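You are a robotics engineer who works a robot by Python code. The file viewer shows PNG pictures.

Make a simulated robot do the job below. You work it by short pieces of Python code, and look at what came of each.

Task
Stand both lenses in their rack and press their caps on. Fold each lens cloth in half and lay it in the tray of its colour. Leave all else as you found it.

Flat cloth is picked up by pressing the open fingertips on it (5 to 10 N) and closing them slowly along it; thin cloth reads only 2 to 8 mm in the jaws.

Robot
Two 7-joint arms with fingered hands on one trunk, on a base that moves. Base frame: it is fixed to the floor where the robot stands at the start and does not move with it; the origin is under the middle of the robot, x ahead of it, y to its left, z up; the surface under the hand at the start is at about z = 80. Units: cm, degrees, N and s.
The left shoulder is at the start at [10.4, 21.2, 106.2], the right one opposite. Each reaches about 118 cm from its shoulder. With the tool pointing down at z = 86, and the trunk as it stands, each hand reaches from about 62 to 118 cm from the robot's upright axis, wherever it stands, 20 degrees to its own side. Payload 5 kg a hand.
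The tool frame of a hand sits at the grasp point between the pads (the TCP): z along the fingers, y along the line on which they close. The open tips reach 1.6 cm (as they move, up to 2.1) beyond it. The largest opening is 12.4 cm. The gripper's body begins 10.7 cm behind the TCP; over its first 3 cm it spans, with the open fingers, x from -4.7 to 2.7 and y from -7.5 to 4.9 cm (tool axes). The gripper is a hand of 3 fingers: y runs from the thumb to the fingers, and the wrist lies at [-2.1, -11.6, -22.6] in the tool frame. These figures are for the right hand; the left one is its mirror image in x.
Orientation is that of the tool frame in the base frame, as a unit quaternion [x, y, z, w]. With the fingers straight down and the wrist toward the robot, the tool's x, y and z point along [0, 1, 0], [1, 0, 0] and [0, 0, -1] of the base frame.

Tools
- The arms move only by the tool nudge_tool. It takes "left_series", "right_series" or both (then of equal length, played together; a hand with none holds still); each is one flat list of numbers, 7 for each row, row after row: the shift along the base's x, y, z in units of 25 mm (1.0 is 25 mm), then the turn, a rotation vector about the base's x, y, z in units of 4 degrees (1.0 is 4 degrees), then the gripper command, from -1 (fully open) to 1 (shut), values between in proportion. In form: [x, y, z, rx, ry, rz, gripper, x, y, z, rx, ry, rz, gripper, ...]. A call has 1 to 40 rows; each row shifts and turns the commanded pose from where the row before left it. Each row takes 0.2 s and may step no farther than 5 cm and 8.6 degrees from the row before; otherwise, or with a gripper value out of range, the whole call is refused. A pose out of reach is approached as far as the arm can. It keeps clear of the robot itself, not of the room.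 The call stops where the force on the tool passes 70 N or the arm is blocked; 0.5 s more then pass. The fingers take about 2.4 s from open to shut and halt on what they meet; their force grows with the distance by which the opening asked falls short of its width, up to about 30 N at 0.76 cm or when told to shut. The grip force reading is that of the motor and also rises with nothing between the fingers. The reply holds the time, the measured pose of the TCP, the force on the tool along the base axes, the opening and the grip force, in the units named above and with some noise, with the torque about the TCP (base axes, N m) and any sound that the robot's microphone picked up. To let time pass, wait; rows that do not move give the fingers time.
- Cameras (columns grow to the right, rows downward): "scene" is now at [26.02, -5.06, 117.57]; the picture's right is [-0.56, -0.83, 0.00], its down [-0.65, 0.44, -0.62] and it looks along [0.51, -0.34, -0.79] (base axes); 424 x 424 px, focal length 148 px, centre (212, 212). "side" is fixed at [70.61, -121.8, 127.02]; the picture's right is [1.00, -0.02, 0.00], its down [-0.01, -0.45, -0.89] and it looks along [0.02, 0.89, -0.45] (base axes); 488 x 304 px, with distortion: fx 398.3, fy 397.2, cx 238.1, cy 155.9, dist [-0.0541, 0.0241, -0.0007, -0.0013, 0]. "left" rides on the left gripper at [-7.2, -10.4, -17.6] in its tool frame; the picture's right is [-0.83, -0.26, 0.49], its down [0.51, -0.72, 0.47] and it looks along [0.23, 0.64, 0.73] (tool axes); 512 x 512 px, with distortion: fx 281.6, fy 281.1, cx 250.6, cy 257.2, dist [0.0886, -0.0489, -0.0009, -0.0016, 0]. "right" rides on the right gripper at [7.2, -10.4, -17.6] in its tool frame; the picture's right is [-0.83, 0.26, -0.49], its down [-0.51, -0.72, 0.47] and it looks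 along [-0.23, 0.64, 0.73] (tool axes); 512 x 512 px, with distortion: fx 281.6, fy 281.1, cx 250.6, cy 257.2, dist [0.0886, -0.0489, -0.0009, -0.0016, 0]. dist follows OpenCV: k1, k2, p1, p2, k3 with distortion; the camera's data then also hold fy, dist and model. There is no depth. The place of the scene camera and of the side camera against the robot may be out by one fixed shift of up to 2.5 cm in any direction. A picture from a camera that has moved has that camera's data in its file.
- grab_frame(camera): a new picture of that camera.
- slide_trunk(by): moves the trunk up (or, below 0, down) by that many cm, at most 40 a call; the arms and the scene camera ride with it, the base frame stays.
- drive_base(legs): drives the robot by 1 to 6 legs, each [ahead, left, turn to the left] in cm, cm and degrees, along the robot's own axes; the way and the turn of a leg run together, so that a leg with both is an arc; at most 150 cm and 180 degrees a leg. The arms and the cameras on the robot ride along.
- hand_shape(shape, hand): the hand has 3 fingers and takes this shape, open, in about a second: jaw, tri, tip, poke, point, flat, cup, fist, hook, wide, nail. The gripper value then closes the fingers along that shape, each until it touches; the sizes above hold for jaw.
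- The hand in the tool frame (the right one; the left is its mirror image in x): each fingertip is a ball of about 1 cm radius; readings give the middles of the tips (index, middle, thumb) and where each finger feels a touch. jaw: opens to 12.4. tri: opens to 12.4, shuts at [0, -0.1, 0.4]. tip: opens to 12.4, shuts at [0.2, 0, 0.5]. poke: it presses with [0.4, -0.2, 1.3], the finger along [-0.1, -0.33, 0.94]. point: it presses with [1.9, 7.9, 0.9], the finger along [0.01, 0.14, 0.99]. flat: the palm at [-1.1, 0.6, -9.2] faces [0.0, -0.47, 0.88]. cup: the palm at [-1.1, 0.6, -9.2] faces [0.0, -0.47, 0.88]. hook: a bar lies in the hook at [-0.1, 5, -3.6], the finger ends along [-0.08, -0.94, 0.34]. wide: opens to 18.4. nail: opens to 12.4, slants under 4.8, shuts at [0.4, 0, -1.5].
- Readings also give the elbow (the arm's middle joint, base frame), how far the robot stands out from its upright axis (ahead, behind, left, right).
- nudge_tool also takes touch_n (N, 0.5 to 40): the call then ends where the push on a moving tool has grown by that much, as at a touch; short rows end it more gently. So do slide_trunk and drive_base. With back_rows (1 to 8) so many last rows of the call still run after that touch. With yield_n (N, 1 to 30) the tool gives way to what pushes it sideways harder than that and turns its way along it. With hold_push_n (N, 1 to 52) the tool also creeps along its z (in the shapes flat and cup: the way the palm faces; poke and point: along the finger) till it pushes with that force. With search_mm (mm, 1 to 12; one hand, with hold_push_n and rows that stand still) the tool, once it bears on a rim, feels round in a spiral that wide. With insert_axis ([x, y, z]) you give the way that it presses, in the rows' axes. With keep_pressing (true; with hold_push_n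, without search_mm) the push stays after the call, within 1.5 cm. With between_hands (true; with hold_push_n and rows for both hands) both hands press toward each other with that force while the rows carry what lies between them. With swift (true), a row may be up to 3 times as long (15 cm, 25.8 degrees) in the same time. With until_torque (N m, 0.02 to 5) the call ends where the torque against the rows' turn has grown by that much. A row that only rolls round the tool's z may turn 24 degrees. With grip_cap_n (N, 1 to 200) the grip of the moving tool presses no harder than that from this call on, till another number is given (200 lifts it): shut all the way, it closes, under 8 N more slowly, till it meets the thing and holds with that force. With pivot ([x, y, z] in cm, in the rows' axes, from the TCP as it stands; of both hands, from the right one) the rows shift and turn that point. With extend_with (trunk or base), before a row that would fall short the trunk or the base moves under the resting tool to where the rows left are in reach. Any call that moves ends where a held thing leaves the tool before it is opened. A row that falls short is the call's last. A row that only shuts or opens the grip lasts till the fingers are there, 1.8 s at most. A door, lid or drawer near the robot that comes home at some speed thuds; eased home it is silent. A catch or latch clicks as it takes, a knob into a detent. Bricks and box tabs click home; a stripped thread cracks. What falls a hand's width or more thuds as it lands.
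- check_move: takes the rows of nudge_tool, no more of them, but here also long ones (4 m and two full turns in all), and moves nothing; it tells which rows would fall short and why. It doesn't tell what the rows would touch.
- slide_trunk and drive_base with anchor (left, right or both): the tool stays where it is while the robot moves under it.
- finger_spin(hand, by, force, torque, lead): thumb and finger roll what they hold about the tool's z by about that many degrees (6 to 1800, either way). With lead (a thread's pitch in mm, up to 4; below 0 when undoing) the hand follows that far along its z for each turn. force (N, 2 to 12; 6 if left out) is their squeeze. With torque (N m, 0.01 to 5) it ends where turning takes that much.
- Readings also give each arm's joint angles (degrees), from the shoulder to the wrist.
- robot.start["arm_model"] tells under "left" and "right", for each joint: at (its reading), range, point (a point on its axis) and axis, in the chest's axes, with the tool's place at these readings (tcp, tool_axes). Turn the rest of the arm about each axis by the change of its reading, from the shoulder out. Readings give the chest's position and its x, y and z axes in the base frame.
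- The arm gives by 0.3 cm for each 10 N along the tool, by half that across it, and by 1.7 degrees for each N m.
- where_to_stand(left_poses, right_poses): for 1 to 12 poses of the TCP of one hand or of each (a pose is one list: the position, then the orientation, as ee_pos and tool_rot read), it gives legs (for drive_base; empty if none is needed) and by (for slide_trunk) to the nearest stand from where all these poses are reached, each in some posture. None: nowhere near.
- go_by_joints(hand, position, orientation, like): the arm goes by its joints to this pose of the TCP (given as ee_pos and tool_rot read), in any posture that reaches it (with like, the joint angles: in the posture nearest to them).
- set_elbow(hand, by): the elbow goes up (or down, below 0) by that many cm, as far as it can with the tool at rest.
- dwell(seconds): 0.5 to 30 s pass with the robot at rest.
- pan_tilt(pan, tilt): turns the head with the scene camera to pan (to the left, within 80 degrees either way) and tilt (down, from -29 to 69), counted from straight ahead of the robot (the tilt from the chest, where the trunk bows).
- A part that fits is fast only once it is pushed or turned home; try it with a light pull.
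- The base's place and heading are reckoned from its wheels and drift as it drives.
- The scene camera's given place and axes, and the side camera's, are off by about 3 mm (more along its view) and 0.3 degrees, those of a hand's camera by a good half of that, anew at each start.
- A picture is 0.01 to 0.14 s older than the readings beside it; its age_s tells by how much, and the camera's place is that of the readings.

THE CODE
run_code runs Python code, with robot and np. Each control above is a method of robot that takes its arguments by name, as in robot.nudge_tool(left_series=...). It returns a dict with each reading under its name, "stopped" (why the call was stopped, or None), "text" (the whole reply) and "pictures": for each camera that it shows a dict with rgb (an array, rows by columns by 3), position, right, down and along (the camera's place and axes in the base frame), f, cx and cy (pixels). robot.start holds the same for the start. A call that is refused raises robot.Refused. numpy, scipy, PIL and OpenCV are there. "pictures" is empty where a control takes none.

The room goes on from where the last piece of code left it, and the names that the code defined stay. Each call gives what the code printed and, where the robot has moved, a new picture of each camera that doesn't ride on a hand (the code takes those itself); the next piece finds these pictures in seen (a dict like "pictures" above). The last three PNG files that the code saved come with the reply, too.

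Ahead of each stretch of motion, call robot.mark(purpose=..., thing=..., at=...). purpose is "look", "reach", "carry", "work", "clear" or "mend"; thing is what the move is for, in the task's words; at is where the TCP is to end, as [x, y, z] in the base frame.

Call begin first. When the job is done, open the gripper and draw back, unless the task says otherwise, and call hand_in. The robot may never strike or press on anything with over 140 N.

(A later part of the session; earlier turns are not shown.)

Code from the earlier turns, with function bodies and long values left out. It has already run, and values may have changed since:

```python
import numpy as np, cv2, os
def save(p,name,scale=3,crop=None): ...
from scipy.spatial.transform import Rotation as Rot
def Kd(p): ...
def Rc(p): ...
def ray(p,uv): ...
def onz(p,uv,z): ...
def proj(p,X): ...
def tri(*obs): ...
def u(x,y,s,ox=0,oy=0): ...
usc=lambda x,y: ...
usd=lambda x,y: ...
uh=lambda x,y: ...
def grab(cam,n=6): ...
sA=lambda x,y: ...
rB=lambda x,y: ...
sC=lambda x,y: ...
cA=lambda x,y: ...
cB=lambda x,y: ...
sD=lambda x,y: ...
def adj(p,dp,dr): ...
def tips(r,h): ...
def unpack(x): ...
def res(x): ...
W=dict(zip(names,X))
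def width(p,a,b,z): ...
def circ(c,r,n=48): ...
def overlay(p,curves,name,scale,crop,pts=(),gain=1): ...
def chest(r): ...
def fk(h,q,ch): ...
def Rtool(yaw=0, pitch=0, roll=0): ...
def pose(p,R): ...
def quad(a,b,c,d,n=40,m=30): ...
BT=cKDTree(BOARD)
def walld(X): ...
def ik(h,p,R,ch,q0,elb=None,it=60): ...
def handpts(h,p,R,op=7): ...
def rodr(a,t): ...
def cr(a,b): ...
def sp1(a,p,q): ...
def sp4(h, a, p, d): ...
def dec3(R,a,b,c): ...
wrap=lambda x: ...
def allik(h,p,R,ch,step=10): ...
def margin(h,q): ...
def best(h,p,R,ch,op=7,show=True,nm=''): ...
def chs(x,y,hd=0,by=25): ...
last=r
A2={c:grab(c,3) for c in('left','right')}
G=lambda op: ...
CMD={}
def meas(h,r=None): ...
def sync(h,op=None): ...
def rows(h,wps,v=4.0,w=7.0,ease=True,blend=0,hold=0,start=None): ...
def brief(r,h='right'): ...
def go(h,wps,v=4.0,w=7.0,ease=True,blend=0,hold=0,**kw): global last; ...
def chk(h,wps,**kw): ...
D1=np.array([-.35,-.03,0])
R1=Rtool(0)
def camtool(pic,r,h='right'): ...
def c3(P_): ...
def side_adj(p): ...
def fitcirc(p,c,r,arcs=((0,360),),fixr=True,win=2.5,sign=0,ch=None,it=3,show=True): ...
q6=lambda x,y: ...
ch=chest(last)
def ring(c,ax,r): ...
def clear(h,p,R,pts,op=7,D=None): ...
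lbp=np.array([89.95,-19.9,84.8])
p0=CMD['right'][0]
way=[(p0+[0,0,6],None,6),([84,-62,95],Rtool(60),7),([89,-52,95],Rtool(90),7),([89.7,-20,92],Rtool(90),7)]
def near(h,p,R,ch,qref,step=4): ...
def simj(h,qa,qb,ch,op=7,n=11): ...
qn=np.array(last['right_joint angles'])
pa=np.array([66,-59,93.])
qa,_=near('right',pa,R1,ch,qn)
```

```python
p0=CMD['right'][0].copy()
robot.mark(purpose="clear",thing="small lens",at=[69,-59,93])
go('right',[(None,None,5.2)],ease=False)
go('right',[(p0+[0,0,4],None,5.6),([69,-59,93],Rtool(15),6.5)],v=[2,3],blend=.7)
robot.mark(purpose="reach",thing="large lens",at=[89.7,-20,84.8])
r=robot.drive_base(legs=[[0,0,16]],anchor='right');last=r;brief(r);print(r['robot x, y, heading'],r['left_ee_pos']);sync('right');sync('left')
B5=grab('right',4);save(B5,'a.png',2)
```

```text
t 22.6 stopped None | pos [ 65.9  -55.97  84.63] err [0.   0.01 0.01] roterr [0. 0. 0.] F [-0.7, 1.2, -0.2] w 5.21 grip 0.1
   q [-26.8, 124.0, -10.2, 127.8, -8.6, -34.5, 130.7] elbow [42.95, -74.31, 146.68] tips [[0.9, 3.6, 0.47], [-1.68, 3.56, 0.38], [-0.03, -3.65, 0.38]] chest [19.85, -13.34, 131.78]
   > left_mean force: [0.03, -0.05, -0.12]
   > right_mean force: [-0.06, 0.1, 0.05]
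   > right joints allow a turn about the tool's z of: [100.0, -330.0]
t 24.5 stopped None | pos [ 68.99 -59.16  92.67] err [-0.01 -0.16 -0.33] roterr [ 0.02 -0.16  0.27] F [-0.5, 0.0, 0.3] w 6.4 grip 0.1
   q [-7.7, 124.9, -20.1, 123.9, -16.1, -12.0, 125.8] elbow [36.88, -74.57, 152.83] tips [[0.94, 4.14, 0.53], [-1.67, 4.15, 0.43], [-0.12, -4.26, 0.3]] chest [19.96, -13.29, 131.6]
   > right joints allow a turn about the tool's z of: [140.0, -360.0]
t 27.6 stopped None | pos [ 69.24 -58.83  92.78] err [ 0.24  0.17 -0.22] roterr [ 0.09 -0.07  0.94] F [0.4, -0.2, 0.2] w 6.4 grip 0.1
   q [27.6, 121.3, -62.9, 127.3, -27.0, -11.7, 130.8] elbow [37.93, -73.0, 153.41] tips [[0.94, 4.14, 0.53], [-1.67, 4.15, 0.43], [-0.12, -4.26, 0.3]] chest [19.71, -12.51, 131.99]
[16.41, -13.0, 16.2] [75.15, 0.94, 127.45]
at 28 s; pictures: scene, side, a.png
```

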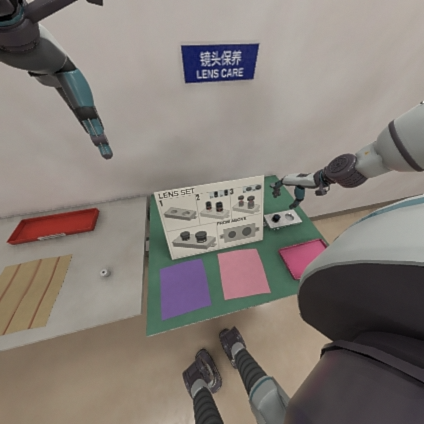

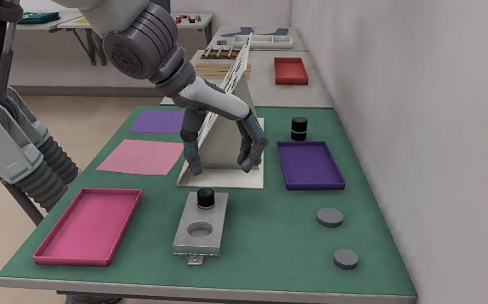

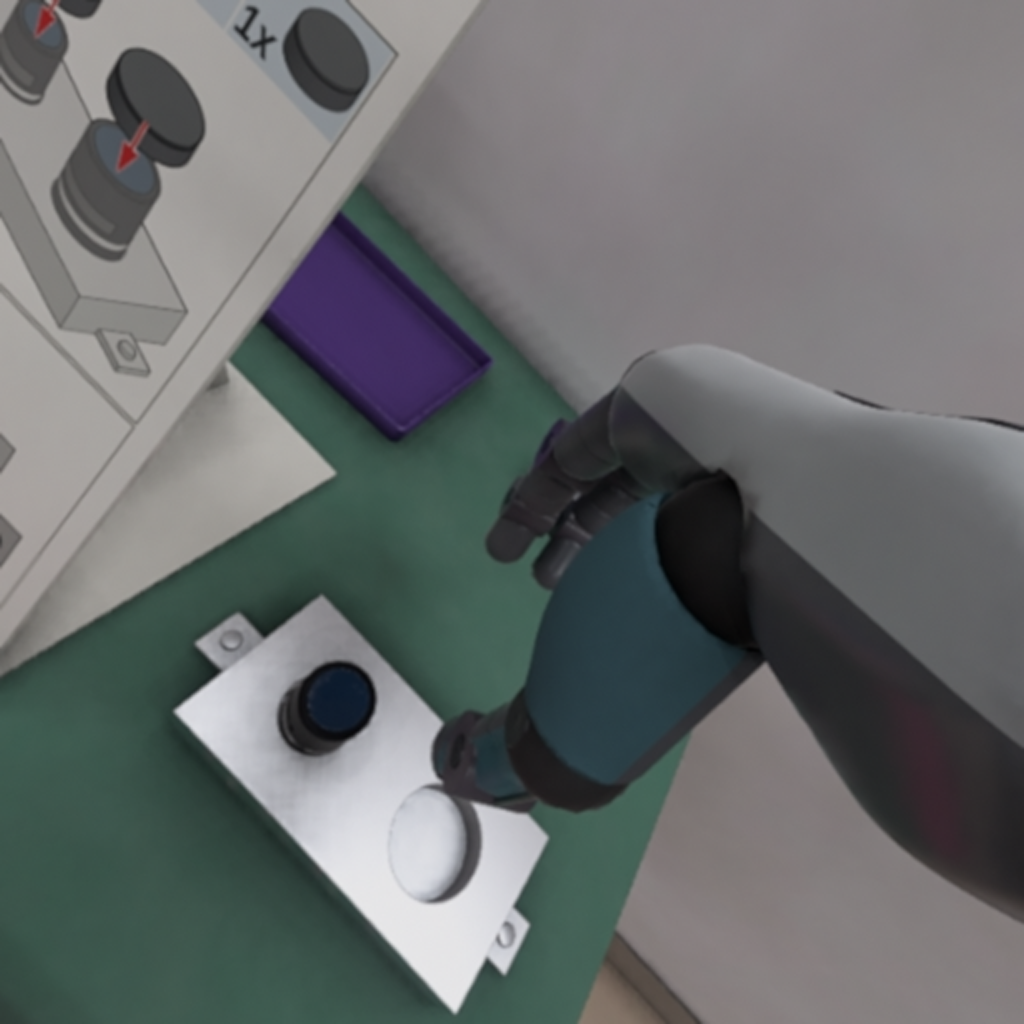

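```python
d=np.array([onz(B5,uh(*uv),z)-W[n] for n,uv,z in[('rk1',(174,712),82.45),('rk2',(322,595),82.45),('rk3',(549,838),82.45),('rk4',(455,1014),82.45),('bbase',(336,473),80.42)]]);print(d)
D1=np.r_[d[:,:2].mean(0),0]
ch=chest(last)
def simpath(h,q0,ch,path,every=2,op=7):
    q=np.array(q0,float)
    for i,(p,R,o) in enumerate(path):
        q,e,pts=ik(h,p,R,ch,q,None,30)
        if i%every==0 or i==len(path)-1: print('   ',np.round(p,1),np.round(q),round(e,1),np.round(pts[3]),clear(h,p,R,pts,max(o,3)))
lbw=np.array([90.3,-19.85,0])+D1
way=[([84,-60,94],Rtool(65),7),([89.3,-50,94],Rtool(90),7),([lbw[0]-.25,lbw[1]-.1,93],Rtool(90),7)]
s,c=rows('right',way,blend=1.5);simpath('right',last['right_joint angles'],ch,rows.path)
chk('right',way+[([lbw[0]-.25,lbw[1]-.1,84.8],None,7)])
```

```text
[[-0.28  0.02  0.01]
 [-0.29  0.1  -0.  ]
 [-0.21  0.18  0.  ]
 [-0.2   0.24  0.01]
 [-0.32  0.2  -0.01]]
    [ 70.  -58.9  92.8] [ 29. 121. -63. 126. -29.  -9. 130.] 0.0 [ 38. -74. 153.] (8.6, 19.0, 23.4)
    [ 73.6 -59.2  93.1] [ 34. 116. -61. 119. -35.   5. 126.] 0.0 [ 37. -76. 149.] (8.8, 18.4, 19.9)
    [ 77.6 -59.5  93.5] [ 40. 110. -59. 110. -38.  20. 118.] 0.0 [ 38. -77. 144.] (9.8, 18.9, 16.4)
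    [ 81.5 -59.7  93.8] [ 43. 103. -54. 101. -41.  36. 110.] 0.0 [ 40. -78. 139.] (11.4, 20.4, 13.1)
    [ 85.  -57.6  94. ] [ 44.  94. -46.  93. -49.  51. 106.] 0.0 [ 43. -78. 133.] (11.9, 20.6, 10.3)
    [ 87.8 -52.6  94. ] [ 48.  83. -40.  89. -60.  65. 105.] 0.0 [ 47. -76. 126.] (11.9, 16.7, 6.2)
    [ 89.2 -46.1  93.9] [ 53.  76. -40.  90. -67.  71. 108.] 0.0 [ 50. -73. 121.] (10.6, 12.2, 3.9)
    [ 89.5 -38.7  93.6] [ 57.  71. -41.  94. -73.  70. 116.] 0.0 [ 53. -71. 118.] (6.8, 7.6, 4.3)
    [ 89.6 -31.1  93.4] [ 60.  65. -44.  96. -79.  69. 124.] 0.0 [ 55. -68. 116.] (6.2, 3.7, 4.7)
    [ 89.7 -23.6  93.1] [ 64.  58. -46.  97. -85.  69. 131.] 0.0 [ 58. -64. 113.] (5.7, 0.6, 5.2)
    [ 89.8 -19.8  93. ] [ 65.  55. -48.  97. -88.  69. 135.] 0.0 [ 60. -62. 112.] (5.4, -0.6, 5.4)
23 rows: every row is in reach
right fingertips at the last pose, as now bent (base frame): [[89.0, -15.5, 84.2], [91.5, -15.5, 84.3], [89.9, -24.0, 84.4]]
at 28 s; pictures: scene, side
```

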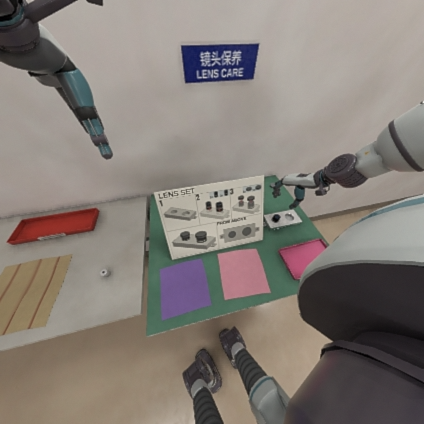

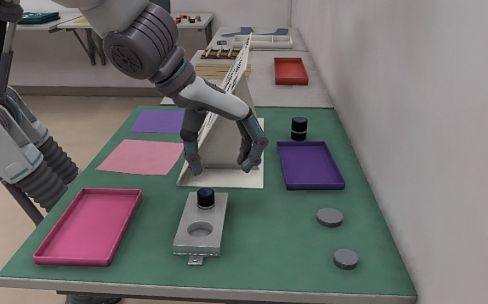

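```python
cha=chs(16.63,-13.35,0)
def simline(q0,ch,p1,Rb,n=15):
    from scipy.spatial.transform import Slerp
    p0,Ra,_,_=fk('right',q0,ch);q=np.array(q0,float);sl=Slerp([0,1],Rot.from_matrix([Ra,Rb]))
    for t in np.linspace(0,1,n+1)[1:]: q,e,pts=ik('right',p0+(np.array(p1)-p0)*t,sl(t).as_matrix(),ch,q,None,30)
    return np.round(q,1),np.round(pts[3],1)
print(simline([24.2,146.6,-39.5,110.4,-2.5,24.5,132.5],cha,[79,-70.9,90.9],R1),'real [-20.7,125.8,-11.3,104,-9.3,-6.8,134.3] [42,-73.5,150]')
print(simline([-32.3,121.1,-2.4,99.8,-10.2,-9.4,131.2],cha,[65.86,-56.2,87.2],R1),'real [-21.6,126.4,-14.2,129.6,-8.8,-33.1,132.7] [42.7,-73.7,149.5]')
print(simline([-26.8,124,-10.2,127.8,-8.6,-34.5,130.7],cha,[69,-59.1,92.7],Rtool(15)),'real [-7.7,124.9,-20.1,123.9,-16.1,-12,125.8] [36.9,-74.6,152.8]')
for p_,yw in[([69.2,-58.8,92.8],15),([84,-60,94],65),([89.3,-50,94],90),([89.5,-35,94],90)]:
    so=[(q,pts) for q,pts in allik('right',p_,Rtool(yw),ch,10) if abs(q[4])<90 and pts[3][2]>120];print(p_)
    for q,pts in sorted(so,key=lambda s:s[0][0]): print('   ',np.round(q),np.round(pts[3]))
```

```text
(array([-20.6, 125.1, -11.1, 104. ,  -5.5,  -6.7, 129.9]), array([ 41.8, -74.1, 149.6])) real [-20.7,125.8,-11.3,104,-9.3,-6.8,134.3] [42,-73.5,150]
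(array([-21.3, 125.1, -13.8, 129.7,  -7.2, -33. , 130.2]), array([ 41.9, -74.1, 149.3])) real [-21.6,126.4,-14.2,129.6,-8.8,-33.1,132.7] [42.7,-73.7,149.5]
(array([ -9.3, 125.5, -19.6, 123.8, -17.2, -12.6, 127.7]), array([ 37.6, -74.2, 153.1])) real [-7.7,124.9,-20.1,123.9,-16.1,-12,125.8] [36.9,-74.6,152.8]
[69.2, -58.8, 92.8]
    [-54.  56.  58. 128.  64. -46.  12.] [ 17. -78. 122.]
    [ -19.  143.  -50.  128.  -64.  -45. -170.] [ 60. -55. 159.]
    [ 10. 127. -55. 128. -52. -20. 163.] [ 45. -69. 157.]
    [ 23. 123. -61. 128. -34. -14. 140.] [ 40. -72. 155.]
    [ 38. 119. -69. 128.   3. -11.  99.] [ 35. -75. 151.]
    [ 56. 117. -80. 128.  37. -15.  59.] [ 30. -78. 146.]
    [ 76. 116. -92. 128.  54. -21.  38.] [ 26. -79. 141.]
    [  95.  117. -104.  128.   61.  -29.   26.] [ 22. -80. 135.]
    [  99.    0.  107.  128.  -42. -107. -127.] [ 74. -23. 122.]
    [ 108.    3.  112.  128.  -48. -100. -134.] [ 75. -25. 128.]
    [ 112.  120. -114.  128.   64.  -37.   18.] [ 19. -80. 129.]
    [ 115.    7.  116.  128.  -52.  -93. -140.] [ 75. -28. 134.]
    [ 123.   11.  120.  128.  -56.  -85. -145.] [ 75. -31. 140.]
    [ 126.  124. -122.  128.   64.  -46.   12.] [ 17. -78. 122.]
    [ 131.   15.  123.  128.  -59.  -78. -150.] [ 73. -35. 146.]
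    [ 138.   20.  126.  128.  -61.  -70. -155.] [ 71. -40. 150.]
    [ 146.   26.  128.  128.  -63.  -61. -160.] [ 68. -45. 154.]
    [ 153.   31.  130.  128.  -64.  -53. -165.] [ 64. -50. 157.]
    [ 161.   37.  130.  128.  -64.  -45. -170.] [ 60. -55. 159.]
[84, -60, 94]
    [-45.  82.  50.  94. -60.  55. 115.] [ 39. -79. 128.]
    [-29. 142. -38.  94.  59.  54.  33.] [ 64. -54. 154.]
    [-23. 137. -34.  94.  49.  48.  39.] [ 61. -58. 154.]
    [-19.  77.  32.  94. -69.  62. 119.] [ 38. -78. 122.]
    [-18. 131. -31.  94.  37.  43.  46.] [ 58. -62. 153.]
    [-12. 125. -29.  94.  23.  39.  56.] [ 54. -66. 152.]
    [ -6. 118. -27.  94.   7.  37.  68.] [ 51. -70. 149.]
    [  2. 112. -26.  94.  -9.  38.  81.] [ 48. -73. 146.]
    [ 12. 106. -29.  94. -25.  40.  92.] [ 45. -76. 142.]
    [ 29. 100. -39.  94. -39.  44. 102.] [ 43. -77. 138.]
    [ 74.  96. -76.  94. -50.  49. 110.] [ 40. -78. 133.]
    [ 102.    7.  101.   94.  -63. -113. -149.] [ 75. -28. 124.]
    [ 109.    9.  107.   94.  -71. -106. -152.] [ 75. -29. 130.]
    [ 116.   11.  113.   94.  -78.  -99. -154.] [ 75. -31. 135.]
    [ 122.   14.  119.   94.  -85.  -91. -156.] [ 75. -34. 140.]
    [129.  18. 124.  94.  89.  83.  24.] [ 74. -37. 144.]
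    [135.  22. 129.  94.  82.  76.  25.] [ 72. -41. 147.]
    [ 135.   98. -130.   94.  -60.   55.  115.] [ 39. -79. 128.]
    [140.  27. 134.  94.  75.  68.  26.] [ 70. -45. 150.]
    [146.  32. 138.  94.  68.  61.  29.] [ 67. -49. 152.]
    [151.  38. 142.  94.  59.  54.  33.] [ 64. -54. 154.]
    [157.  43. 146.  94.  49.  48.  39.] [ 61. -58. 154.]
[89.3, -50, 94]
    [-50. 101.  48.  87. -44.  59.  93.] [ 52. -73. 133.]
    [-34. 107.  24.  87. -33.  55.  86.] [ 54. -72. 138.]
    [-33. 145. -23.  87.  40.  58.  36.] [ 67. -50. 152.]
    [-31. 139. -17.  87.  29.  53.  43.] [ 65. -55. 151.]
    [-28. 133. -12.  87.  17.  51.  51.] [ 63. -59. 150.]
    [-28. 113.  11.  87. -22.  52.  78.] [ 56. -70. 142.]
    [-27. 126.  -5.  87.   4.  49.  60.] [ 60. -63. 148.]
    [-26. 119.   2.  87.  -9.  50.  70.] [ 58. -67. 145.]
    [ 58.  79. -46.  87. -62.  71. 102.] [ 50. -74. 123.]
    [ 93.  81. -89.  87. -54.  65.  98.] [ 51. -74. 128.]
    [ 107.    0.  105.   87.  -77. -110. -161.] [ 74. -22. 128.]
    [ 114.    3.  113.   87.  -84. -103. -162.] [ 75. -24. 133.]
    [120.   5. 120.  87.  89.  96.  18.] [ 75. -26. 138.]
    [125.   9. 127.  87.  82.  88.  18.] [ 74. -29. 142.]
    [ 130.   79. -132.   87.  -44.   59.   93.] [ 52. -73. 133.]
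    [130.  13. 133.  87.  75.  82.  20.] [ 73. -33. 145.]
    [135.  18. 139.  87.  67.  75.  22.] [ 72. -37. 148.]
    [139.  23. 145.  87.  59.  68.  25.] [ 71. -41. 150.]
[89.5, -35, 94]
    [-52. 111.  47.  95. -45.  47. 105.] [ 58. -69. 135.]
    [-40. 116.  30.  95. -33.  42.  97.] [ 60. -67. 140.]
    [-35. 123.  18.  95. -18.  39.  86.] [ 62. -64. 144.]
    [-32. 130.   9.  95.  -2.  37.  74.] [ 63. -60. 148.]
    [-31. 144.  -6.  95.  29.  41.  50.] [ 66. -51. 153.]
    [-31. 137.   1.  95.  14.  38.  62.] [ 65. -55. 151.]
    [ 85.  73. -77.  95. -65.  59. 116.] [ 55. -71. 125.]
    [ 106.  -16.  103.   95.  -68. -110. -153.] [ 70. -10. 127.]
    [ 109.   73. -108.   95.  -56.   53.  112.] [ 57. -70. 130.]
    [ 113.  -14.  112.   95.  -76. -102. -155.] [ 71. -11. 133.]
    [ 119.  -11.  120.   95.  -82.  -95. -157.] [ 71. -13. 137.]
    [ 125.   -7.  128.   95.  -89.  -87. -158.] [ 71. -16. 142.]
    [ 128.   69. -133.   95.  -45.   47.  105.] [ 58. -69. 135.]
    [131.  -2. 136.  95.  85.  80.  23.] [ 72. -20. 146.]
    [135.   3. 143.  95.  78.  72.  24.] [ 71. -25. 149.]
at 28 s; pictures: none, as the robot has not moved
```

```python
qn=np.array(last['right_joint angles'])
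pb=np.array([88.5,-52,95]);Rb=Rtool(88)
qb,pts=near('right',pb,Rb,ch,[-28,133,-12,87,17,51,51]);print(np.round(qb));simj('right',qn,qb,ch)
way=[([lbw[0]-.25,lbw[1]-.1,93],Rtool(90),7),([lbw[0]-.25,lbw[1]-.1,84.8],Rtool(90),7)]
s,c=rows('right',way,start=[pb,Rb,7]);simpath('right',qb,ch,rows.path)
```

```text
[-26. 133. -15.  87.  19.  51.  50.]
    [ 69.3 -58.9  92.8] tilt 0 elb [ 38. -74. 153.] (8.7, 19.1, 23.9)
    [ 70.  -61.3  92.6] tilt 6 elb [ 40. -72. 154.] (10.2, 19.2, 22.9)
    [ 71.  -63.2  92.7] tilt 10 elb [ 42. -71. 155.] (11.3, 19.4, 21.8)
    [ 72.4 -64.3  93.1] tilt 13 elb [ 45. -70. 156.] (12.0, 19.5, 20.5)
    [ 74.1 -64.7  93.6] tilt 15 elb [ 47. -68. 156.] (12.2, 19.7, 18.7)
    [ 76.1 -64.3  94.1] tilt 16 elb [ 50. -67. 156.] (12.0, 19.8, 16.8)
    [ 78.4 -63.2  94.5] tilt 15 elb [ 52. -66. 156.] (11.6, 20.0, 14.9)
    [ 80.9 -61.3  94.8] tilt 13 elb [ 55. -64. 155.] (11.2, 20.1, 13.0)
    [ 83.4 -58.8  94.9] tilt 10 elb [ 57. -63. 154.] (11.0, 20.1, 10.6)
    [ 86.  -55.7  95. ] tilt 6 elb [ 59. -61. 153.] (11.3, 20.0, 7.5)
    [ 88.5 -52.   95. ] tilt 0 elb [ 62. -60. 151.] (12.1, 19.1, 4.6)
    [ 88.6 -50.6  94.9] [-26. 133. -15.  89.  20.  50.  50.] 0.0 [ 62. -59. 151.] (12.0, 18.4, 4.6)
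    [ 88.8 -44.1  94.5] [-28. 137. -10.  93.  22.  45.  52.] 0.0 [ 63. -56. 152.] (8.9, 15.8, 4.8)
    [ 89.1 -36.9  94.1] [-30. 140.  -5.  96.  24.  40.  53.] 0.0 [ 65. -53. 152.] (6.3, 14.2, 5.0)
    [ 89.4 -29.6  93.6] [-33. 144.   0.  97.  27.  36.  55.] 0.0 [ 67. -50. 152.] (5.9, 13.9, 5.2)
    [ 89.7 -22.4  93.2] [-36. 147.   7.  97.  25.  31.  61.] 0.1 [ 69. -47. 151.] (5.6, 13.5, 5.4)
    [ 89.8 -19.8  88.4] [-43. 146.  13.  95.  22.  27.  63.] 0.0 [ 71. -46. 147.] (4.4, 10.2, 5.4)
    [ 89.8 -19.8  84.8] [-47. 146.  15.  93.  22.  26.  61.] 0.0 [ 72. -46. 144.] (5.5, 8.1, 5.4)
at 28 s; pictures: none, as the robot has not moved
```

```python
def gj(h,p,R,like):
    global last
    r=robot.go_by_joints(hand=h,position=[float(x) for x in p],orientation=[float(x) for x in Rot.from_matrix(R).as_quat()],like=[float(x) for x in like]);last=r
    CMD[h][0]=np.array(p,float);CMD[h][1]=R;brief(r,h);return r
qb,pts=near('right',pb,Rb,ch,[-26,129,-9,87,10,50,56])
gj('right',pb,Rb,qb)
B6=grab('right',3);save(B6,'a.png',2)
s,c=rows('right',way);simpath('right',last['right_joint angles'],chest(last),rows.path)
```

```text
t 31.4 stopped None | pos [ 88.54 -52.04  95.02] err [ 0.04 -0.04  0.02] roterr [-0.11  0.   -0.18] F [-0.2, 0.4, -1.0] w 6.4 grip 0.0
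   q [-23.3, 127.0, -10.6, 87.5, 8.1, 49.8, 58.0] elbow [59.7, -63.11, 149.42] tips [[0.94, 4.14, 0.53], [-1.67, 4.15, 0.43], [-0.12, -4.26, 0.3]] chest [19.66, -12.39, 131.91]
    [ 88.6 -50.6  94.9] [-24. 128. -10.  88.   8.  49.  58.] 0.0 [ 60. -63. 150.] (12.0, 18.4, 4.6)
    [ 88.8 -44.1  94.5] [-26. 131.  -5.  92.  10.  44.  60.] 0.0 [ 62. -60. 150.] (8.9, 15.6, 4.8)
    [ 89.1 -36.9  94.1] [-29. 135.  -0.  95.  13.  38.  62.] 0.0 [ 64. -57. 151.] (6.3, 13.8, 5.0)
    [ 89.4 -29.6  93.6] [-33. 139.   5.  97.  15.  34.  64.] 0.0 [ 66. -53. 151.] (5.9, 13.5, 5.2)
    [ 89.7 -22.4  93.2] [-36. 144.  10.  97.  18.  30.  67.] 0.0 [ 68. -49. 150.] (5.6, 13.4, 5.4)
    [ 89.8 -19.8  88.4] [-43. 145.  14.  95.  19.  27.  65.] 0.0 [ 70. -47. 146.] (4.4, 10.1, 5.4)
    [ 89.8 -19.8  84.8] [-48. 145.  16.  93.  19.  26.  63.] 0.0 [ 71. -47. 143.] (5.5, 8.0, 5.4)
at 31 s; pictures: scene, side, a.png
```

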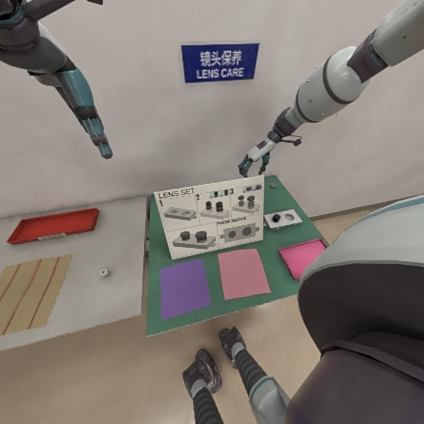

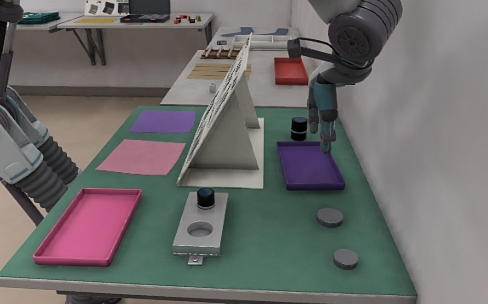

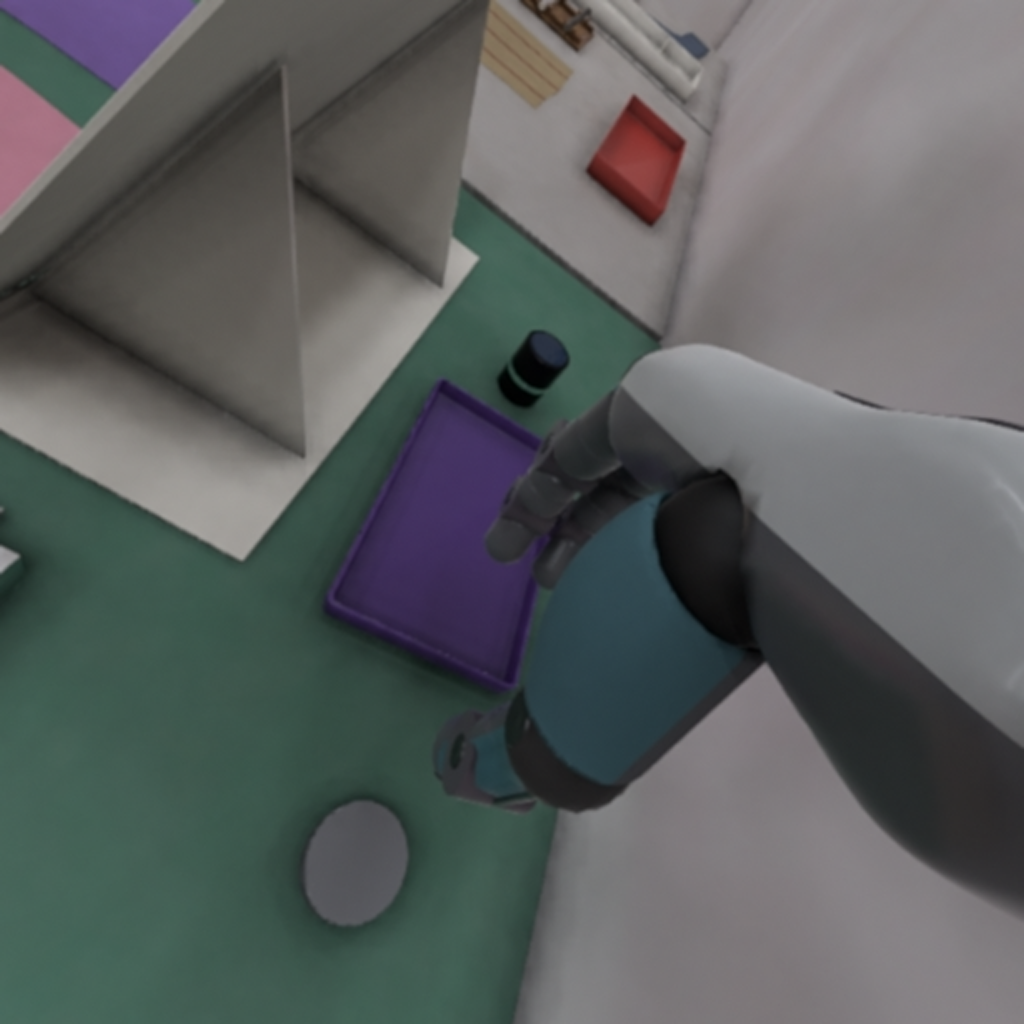

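```python
print(onz(B6,uh(547,350),85.5),tri((B6,uh(547,350)),(A2['left'],uh(695,635))),lbw)
R90=Rtool(90)
go('right',[([89.75,-21,92.5],R90,7.2),([89.75,-19.9,90.5],R90,7.2)],v=[4,2],blend=.7)
B7=grab('right',4)
c,_=fitcirc(B7,[lbw[0],lbw[1],85.5],2.15,arcs=((-30,150),),fixr=False,sign=1,win=5)
overlay(B7,[circ(c,_),circ([c[0],c[1],80.05],_)],'a.png',4,(100,200,360,450),gain=1.4)
```

```text
[ 89.73 -20.06  85.5 ] (array([ 89.82, -20.02,  85.52]), array([0.09, 0.09])) [ 90.04 -19.7    0.  ]
t 34.1 stopped None | pos [ 89.86 -19.95  90.59] err [ 0.11 -0.05  0.09] roterr [-0.11  0.34 -0.11] F [-0.1, -0.2, -0.5] w 7.05 grip 0.0
   q [-41.9, 140.5, 19.6, 95.8, 2.4, 27.2, 79.5] elbow [69.41, -50.57, 145.71] tips [[0.83, 4.51, 0.49], [-1.6, 4.46, 0.36], [-0.06, -4.67, 0.49]] chest [19.8, -12.39, 131.67]
   > right joints allow a turn about the tool's z of: [190.0, -360.0]
  fit [ 90.01 -19.92  85.5 ] 2.128 n 60 rms 0.11
at 34 s; pictures: scene, side, a.png
```

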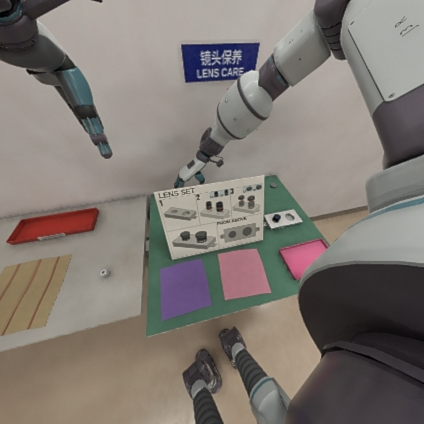

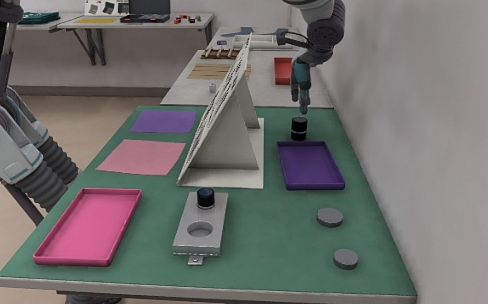

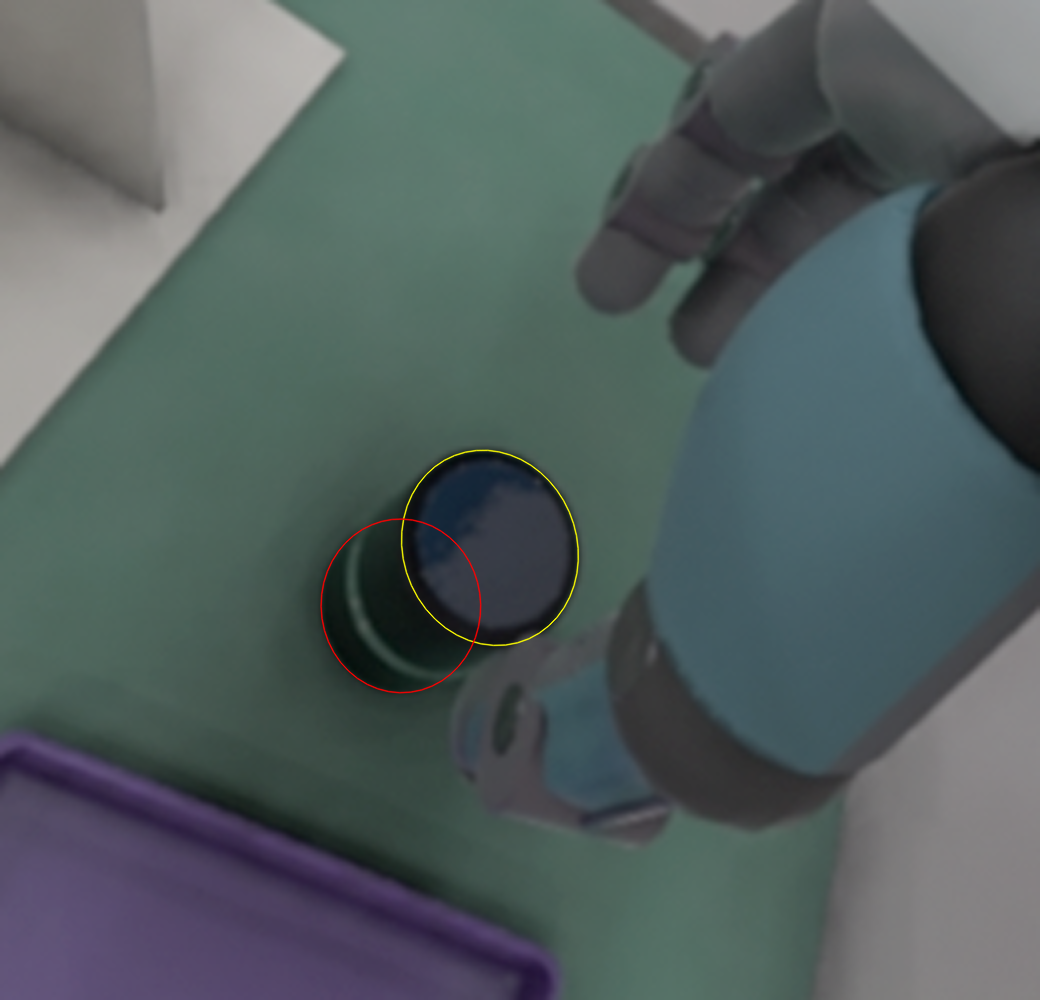

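```python
p=CMD['right'][0].copy()
go('right',[([p[0]-.1,p[1]-.07,84.75],R90,6.6)],v=2)
go('right',[(None,None,0)],ease=False,grip_cap_n=14)
print(c3(last['right_touch']),c3(last['right_fingertips']))
B8=grab('right',4);save(B8,'a.png',4,(130,200,400,450))
qn=np.array(last['right_joint angles'])
way=[([89.65,-21,90],None,0),([89,-52,92],Rtool(85),0),([80,-63,91],Rtool(50),0),([65.3,-64,90.5],Rtool(10),0)]
s,c=rows('right',way,blend=1.2);simpath('right',qn,chest(last),rows.path)
```

```text
t 35.5 stopped None | pos [ 89.69 -19.85  84.57] err [ 0.04  0.12 -0.18] roterr [ 0.    0.34 -0.11] F [0.1, 0.3, 0.3] w 6.59 grip 0.0
   q [-49.4, 140.1, 22.8, 92.8, 3.0, 25.1, 75.9] elbow [70.82, -50.4, 141.12] tips [[0.96, 4.25, 0.45], [-1.68, 4.25, 0.31], [-0.04, -4.28, 0.41]] chest [19.78, -12.4, 131.67]
   > right joints allow a turn about the tool's z of: [170.0, -80.0]
t 38.1 stopped None | pos [ 89.69 -19.86  84.62] err [ 0.04  0.11 -0.13] roterr [ 0.    0.34 -0.11] F [0.3, -1.0, 1.7] w 3.8 grip 13.4
   q [-49.4, 140.0, 22.8, 92.9, 3.0, 25.1, 75.9] elbow [70.81, -50.3, 141.16] tips [[0.87, 2.83, 0.55], [-1.61, 2.87, 0.4], [0.1, -2.8, 0.32]] chest [19.77, -12.41, 131.67]
   > left_mean force: [0.05, -0.08, 0.02]
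   > right_mean force: [-0.01, -0.48, 0.14]
   > right_touch: [[0.61, 2.16, 0.52], [-1.06, 2.21, 0.39], [-0.24, -2.09, 0.31]]
   > right joints allow a turn about the tool's z of: [170.0, -80.0]
(array([-0.29,  0.13]), np.float64(2.219797613141941)) (array([-0.41,  0.14]), np.float64(2.982498689213915))
    [ 89.6 -20.3  86.3] [-47. 140.  22.  94.   3.  25.  76.] 0.0 [ 70. -51. 143.] (4.7, 8.4, 5.5)
    [ 89.6 -24.4  90. ] [-41. 136.  17.  96.   1.  28.  77.] 0.0 [ 68. -54. 145.] (4.5, 10.6, 5.4)
    [ 89.4 -32.1  90.7] [-36. 131.  12.  96.  -1.  33.  75.] 0.0 [ 65. -59. 146.] (4.8, 10.7, 5.2)
    [ 89.3 -39.9  91.2] [-32. 125.   7.  93.  -4.  38.  73.] 0.0 [ 62. -63. 145.] (5.5, 11.8, 5.0)
    [ 89.1 -47.7  91.7] [-28. 120.   2.  89.  -6.  43.  71.] 0.0 [ 59. -66. 145.] (10.2, 15.0, 4.8)
    [ 87.3 -53.9  91.8] [-19. 116.  -7.  90.  -7.  43.  73.] 0.0 [ 55. -69. 144.] (12.6, 17.9, 7.5)
    [ 83.8 -58.3  91.4] [ -4. 113. -23.  95.  -5.  34.  77.] 0.0 [ 50. -72. 145.] (12.4, 19.6, 11.2)
    [ 80.1 -62.1  91.1] [ 10. 113. -41. 101.   3.  26.  77.] 0.0 [ 46. -74. 147.] (13.5, 21.1, 14.3)
    [ 75.4 -63.3  90.8] [ 24. 115. -56. 109.  11.  14.  75.] 0.0 [ 41. -75. 149.] (13.3, 21.4, 18.9)
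    [ 70.3 -63.7  90.7] [ 41. 117. -73. 118.  18.   2.  73.] 0.0 [ 35. -76. 149.] (13.2, 22.3, 24.1)
    [ 66.1 -63.9  90.5] [ 57. 119. -87. 125.  20.  -9.  75.] 0.0 [ 28. -77. 147.] (14.1, 23.8, 28.6)
    [ 65.3 -64.   90.5] [ 60. 120. -90. 126.  19. -11.  76.] 0.0 [ 27. -77. 147.] (14.3, 24.0, 29.5)
at 38 s; pictures: scene, side, a.png
```

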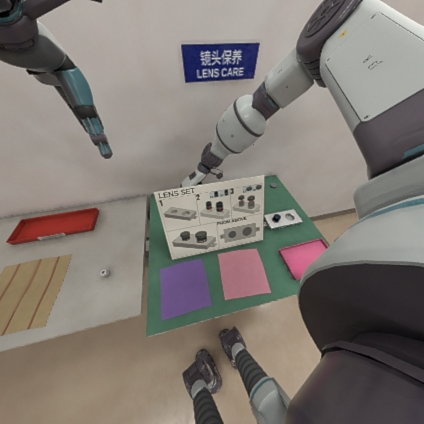

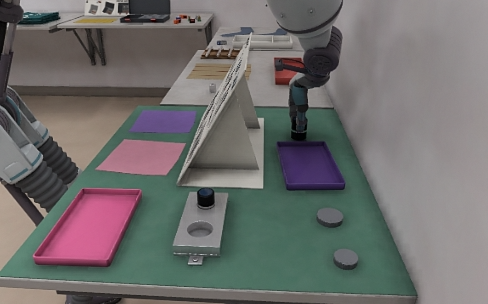

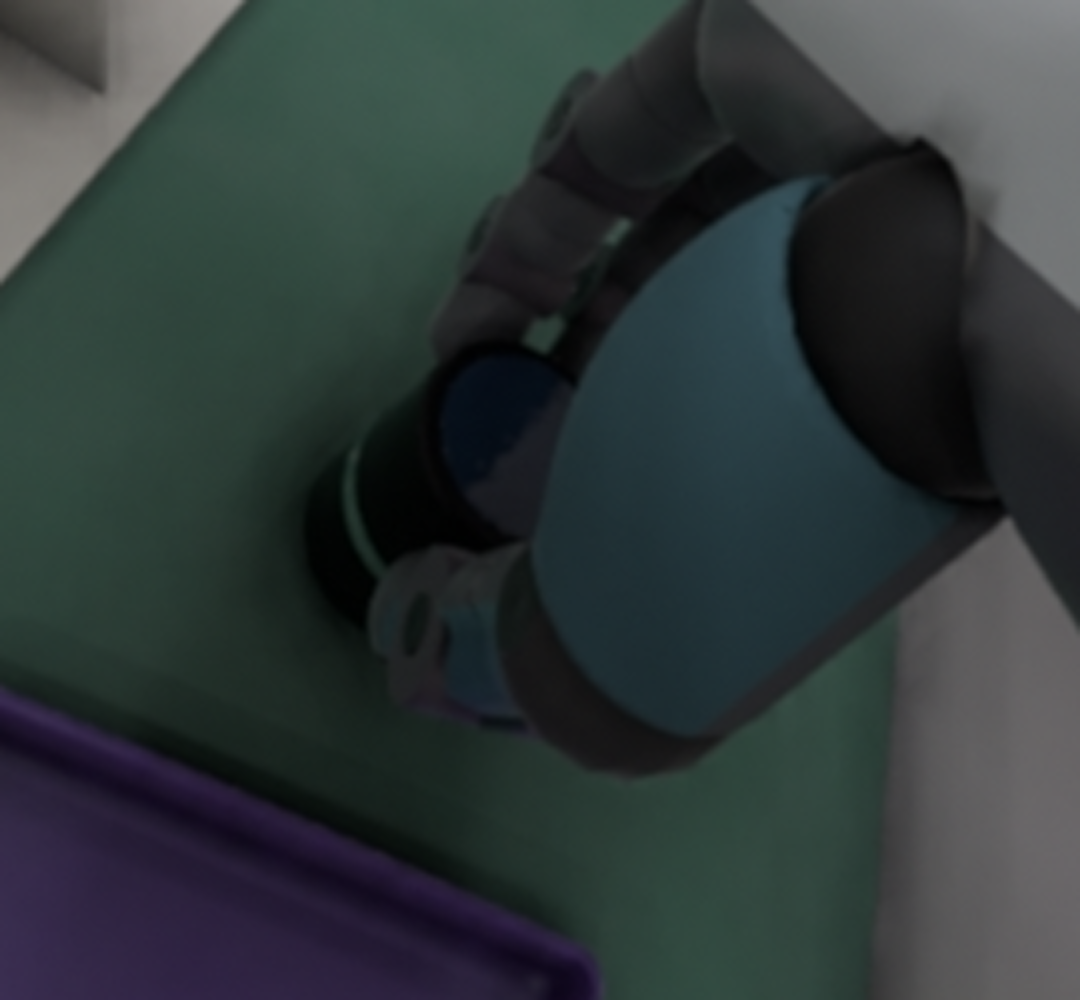

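```python
R10=Rtool(10)
robot.mark(purpose="carry",thing="large lens",at=[65.3,-63.85,85.4])
p=CMD['right'][0].copy()
way=[([p[0],p[1]-.5,90],None,0),([89,-52,92],Rtool(85),0),([80,-63,91],Rtool(50),0),([65.3,-63.85,90.3],R10,0),([65.3,-63.85,87.8],R10,0)]
go('right',way,v=[2.5,4,4,3.5,1.5],blend=1.0)
B9=grab('right',4);B9s=side_adj(grab('side',8))
p,R=meas('right');lc=p+R@np.r_[-.33,.13,4.6];print('lens bottom',lc)
overlay(B9,[circ(W['hb']+D1,2.28),circ(lc,2.14),circ(lc+[0,0,5.45],2.14)],'a.png',6,(110,230,310,420),gain=1.5)
overlay(B9s,[circ([65.75,-64.36,82.45],2.29),circ(lc-D1,2.14),circ(lc-D1+[0,0,5.45],2.14)],'b.png',14,(165,175,240,250),gain=1.3)
```

```text
t 43.6 stopped None | pos [ 65.18 -63.93  87.76] err [-0.12 -0.08 -0.04] roterr [-0.16 -0.01  0.3 ] F [-0.3, -1.0, -1.2] w 3.8 grip 14.2
   q [64.8, 116.8, -95.0, 124.5, 16.6, -12.3, 76.2] elbow [27.44, -78.3, 143.67] tips [[0.92, 2.71, 0.47], [-1.47, 2.76, 0.43], [0.16, -2.75, 0.33]] chest [19.61, -12.48, 131.73]
   > right_touch: [[0.42, 2.21, 0.41], [-1.27, 2.07, 0.45], [-0.11, -2.04, 0.35]]
   > right joints allow a turn about the tool's z of: [130.0, -310.0]
lens bottom [ 65.37 -64.24  83.16]
at 44 s; pictures: scene, side, a.png, b.png
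```

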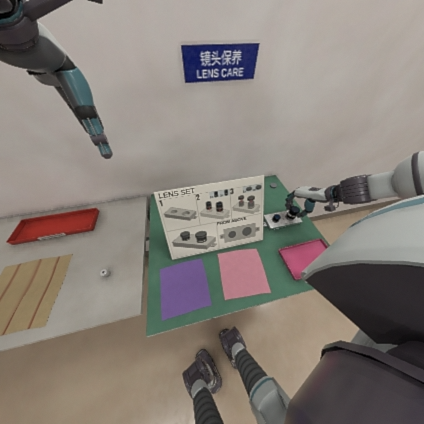

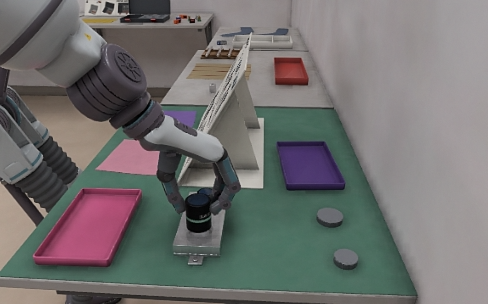

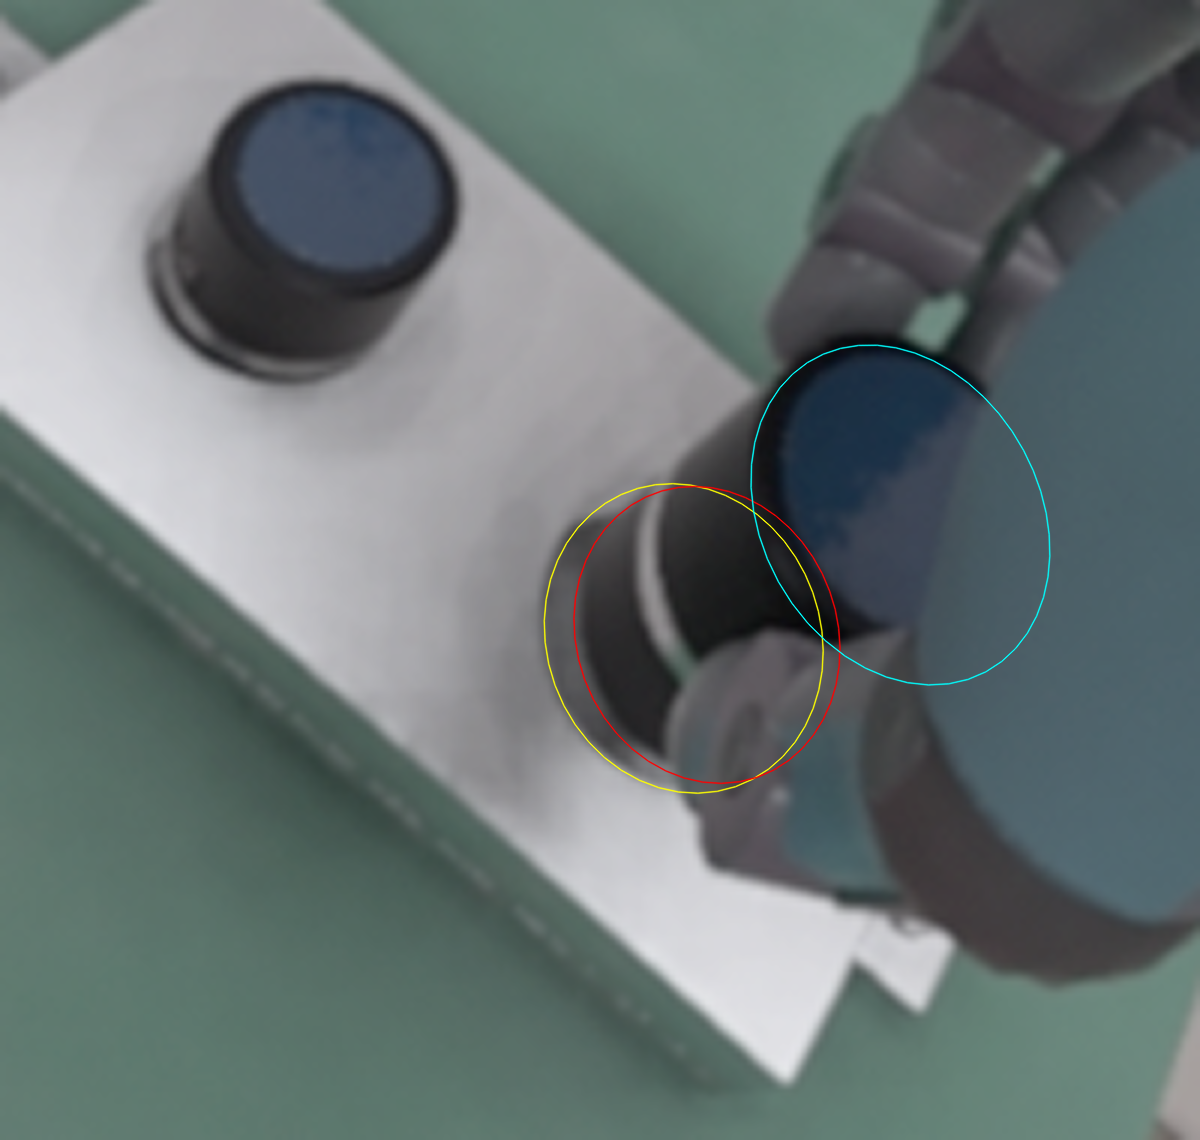

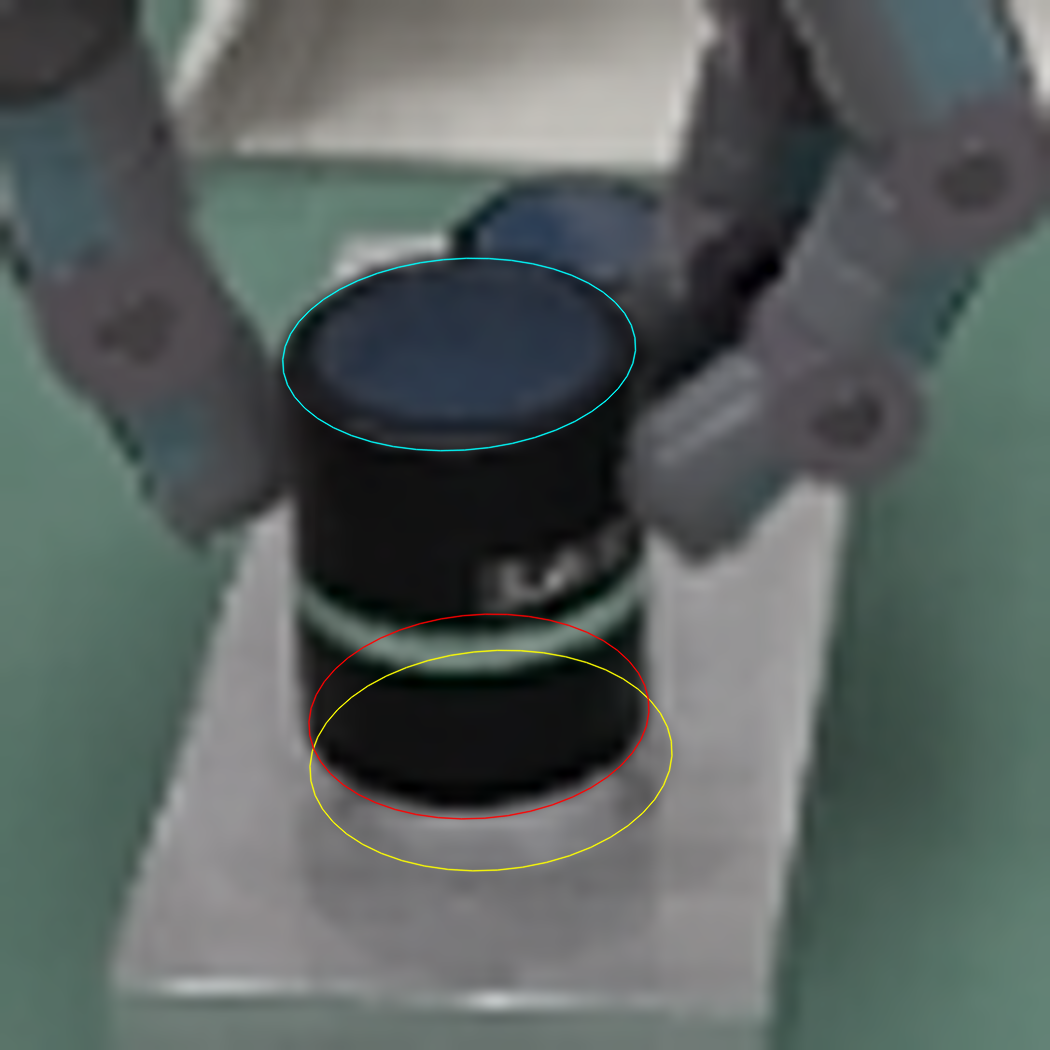

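```python
hh,_=fitcirc(B9,W['hb']+D1,2.28,arcs=((85,185),),sign=1)
print(onz(B9,u(788,1085,6,110,230),82.45)-W['rk4']+W['hb'])
for z in(83.0,83.16,83.3,83.45):
    a,_=fitcirc(B9,[lc[0],lc[1],z],2.11,arcs=((95,175),),sign=1,show=False)
    b,_=fitcirc(B9s,[65.6,-64.3,z],2.11,arcs=((185,355),),sign=1,show=False)
    print(z,'hand',(a-hh)[:2],'side',(b-[65.75,-64.36,0])[:2])
fitcirc(B9s,[65.6,-64.3,83.2],2.11,arcs=((185,355),),sign=1,fixr=False)
fitcirc(B9s,[65.6,-64.3,88.65],1.8,sign=-1,fixr=False,ch=2)
fitcirc(B9,[lc[0],lc[1],88.65],1.8,arcs=((-10,160),),sign=-1,fixr=False,ch=2)
```

```text
fit [ 65.53 -64.05  82.44] 2.28 n 34 rms 0.08
[ 65.5  -64.    82.45]
83.0 hand [ 0.02 -0.24] side [-0.18  0.32]
83.16 hand [-0.06 -0.22] side [-0.16  0.11]
83.3 hand [-0.12 -0.19] side [-0.14 -0.07]
83.45 hand [-0.18 -0.16] side [-0.12 -0.26]
  fit [ 65.6 -64.2  83.2] 2.178 n 57 rms 0.11
  fit [ 65.67 -64.46  88.65] 1.805 n 114 rms 0.67
  fit [ 65.59 -64.21  88.65] 1.835 n 57 rms 0.11
at 44 s; pictures: none, as the robot has not moved
```

```python
p=CMD['right'][0].copy()
go('right',[(p+[.12,.13,-.3],None,0),(p+[.12,.13,-3.2],None,0)],v=[.35,.3],ease=False,touch_n=4)
Bs=grab('side',4);save(Bs,'b.png',10,(160,165,250,255))
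```

```text
t 46.3 stopped stopped in row 11 (right hand): the force on the tool changed by as much as was asked; the commanded pose now lies on the row's line, as far along as the tool got | pos [ 65.42 -63.78  85.07] err [ 0.   -0.06  0.47] roterr [0.  0.  0.3] F [-0.5, -0.3, -1.3] w 3.84 grip 14.1
   q [69.3, 114.5, -100.1, 123.0, 13.6, -13.3, 77.3] elbow [27.71, -78.94, 141.72] tips [[0.82, 2.71, 0.4], [-1.55, 2.81, 0.43], [-0.07, -2.8, 0.26]] chest [19.72, -12.41, 131.7]
   > right_touch: [[0.51, 2.14, 0.37], [-1.14, 2.27, 0.35], [-0.21, -1.99, 0.28]]
   > right joints allow a turn about the tool's z of: [130.0, -300.0]
   > stopped in row 11 (right hand): the force on the tool changed by as much as was asked; the commanded pose now lies on the row's line, as far along as the tool got
at 46 s; pictures: scene, side, b.png
```

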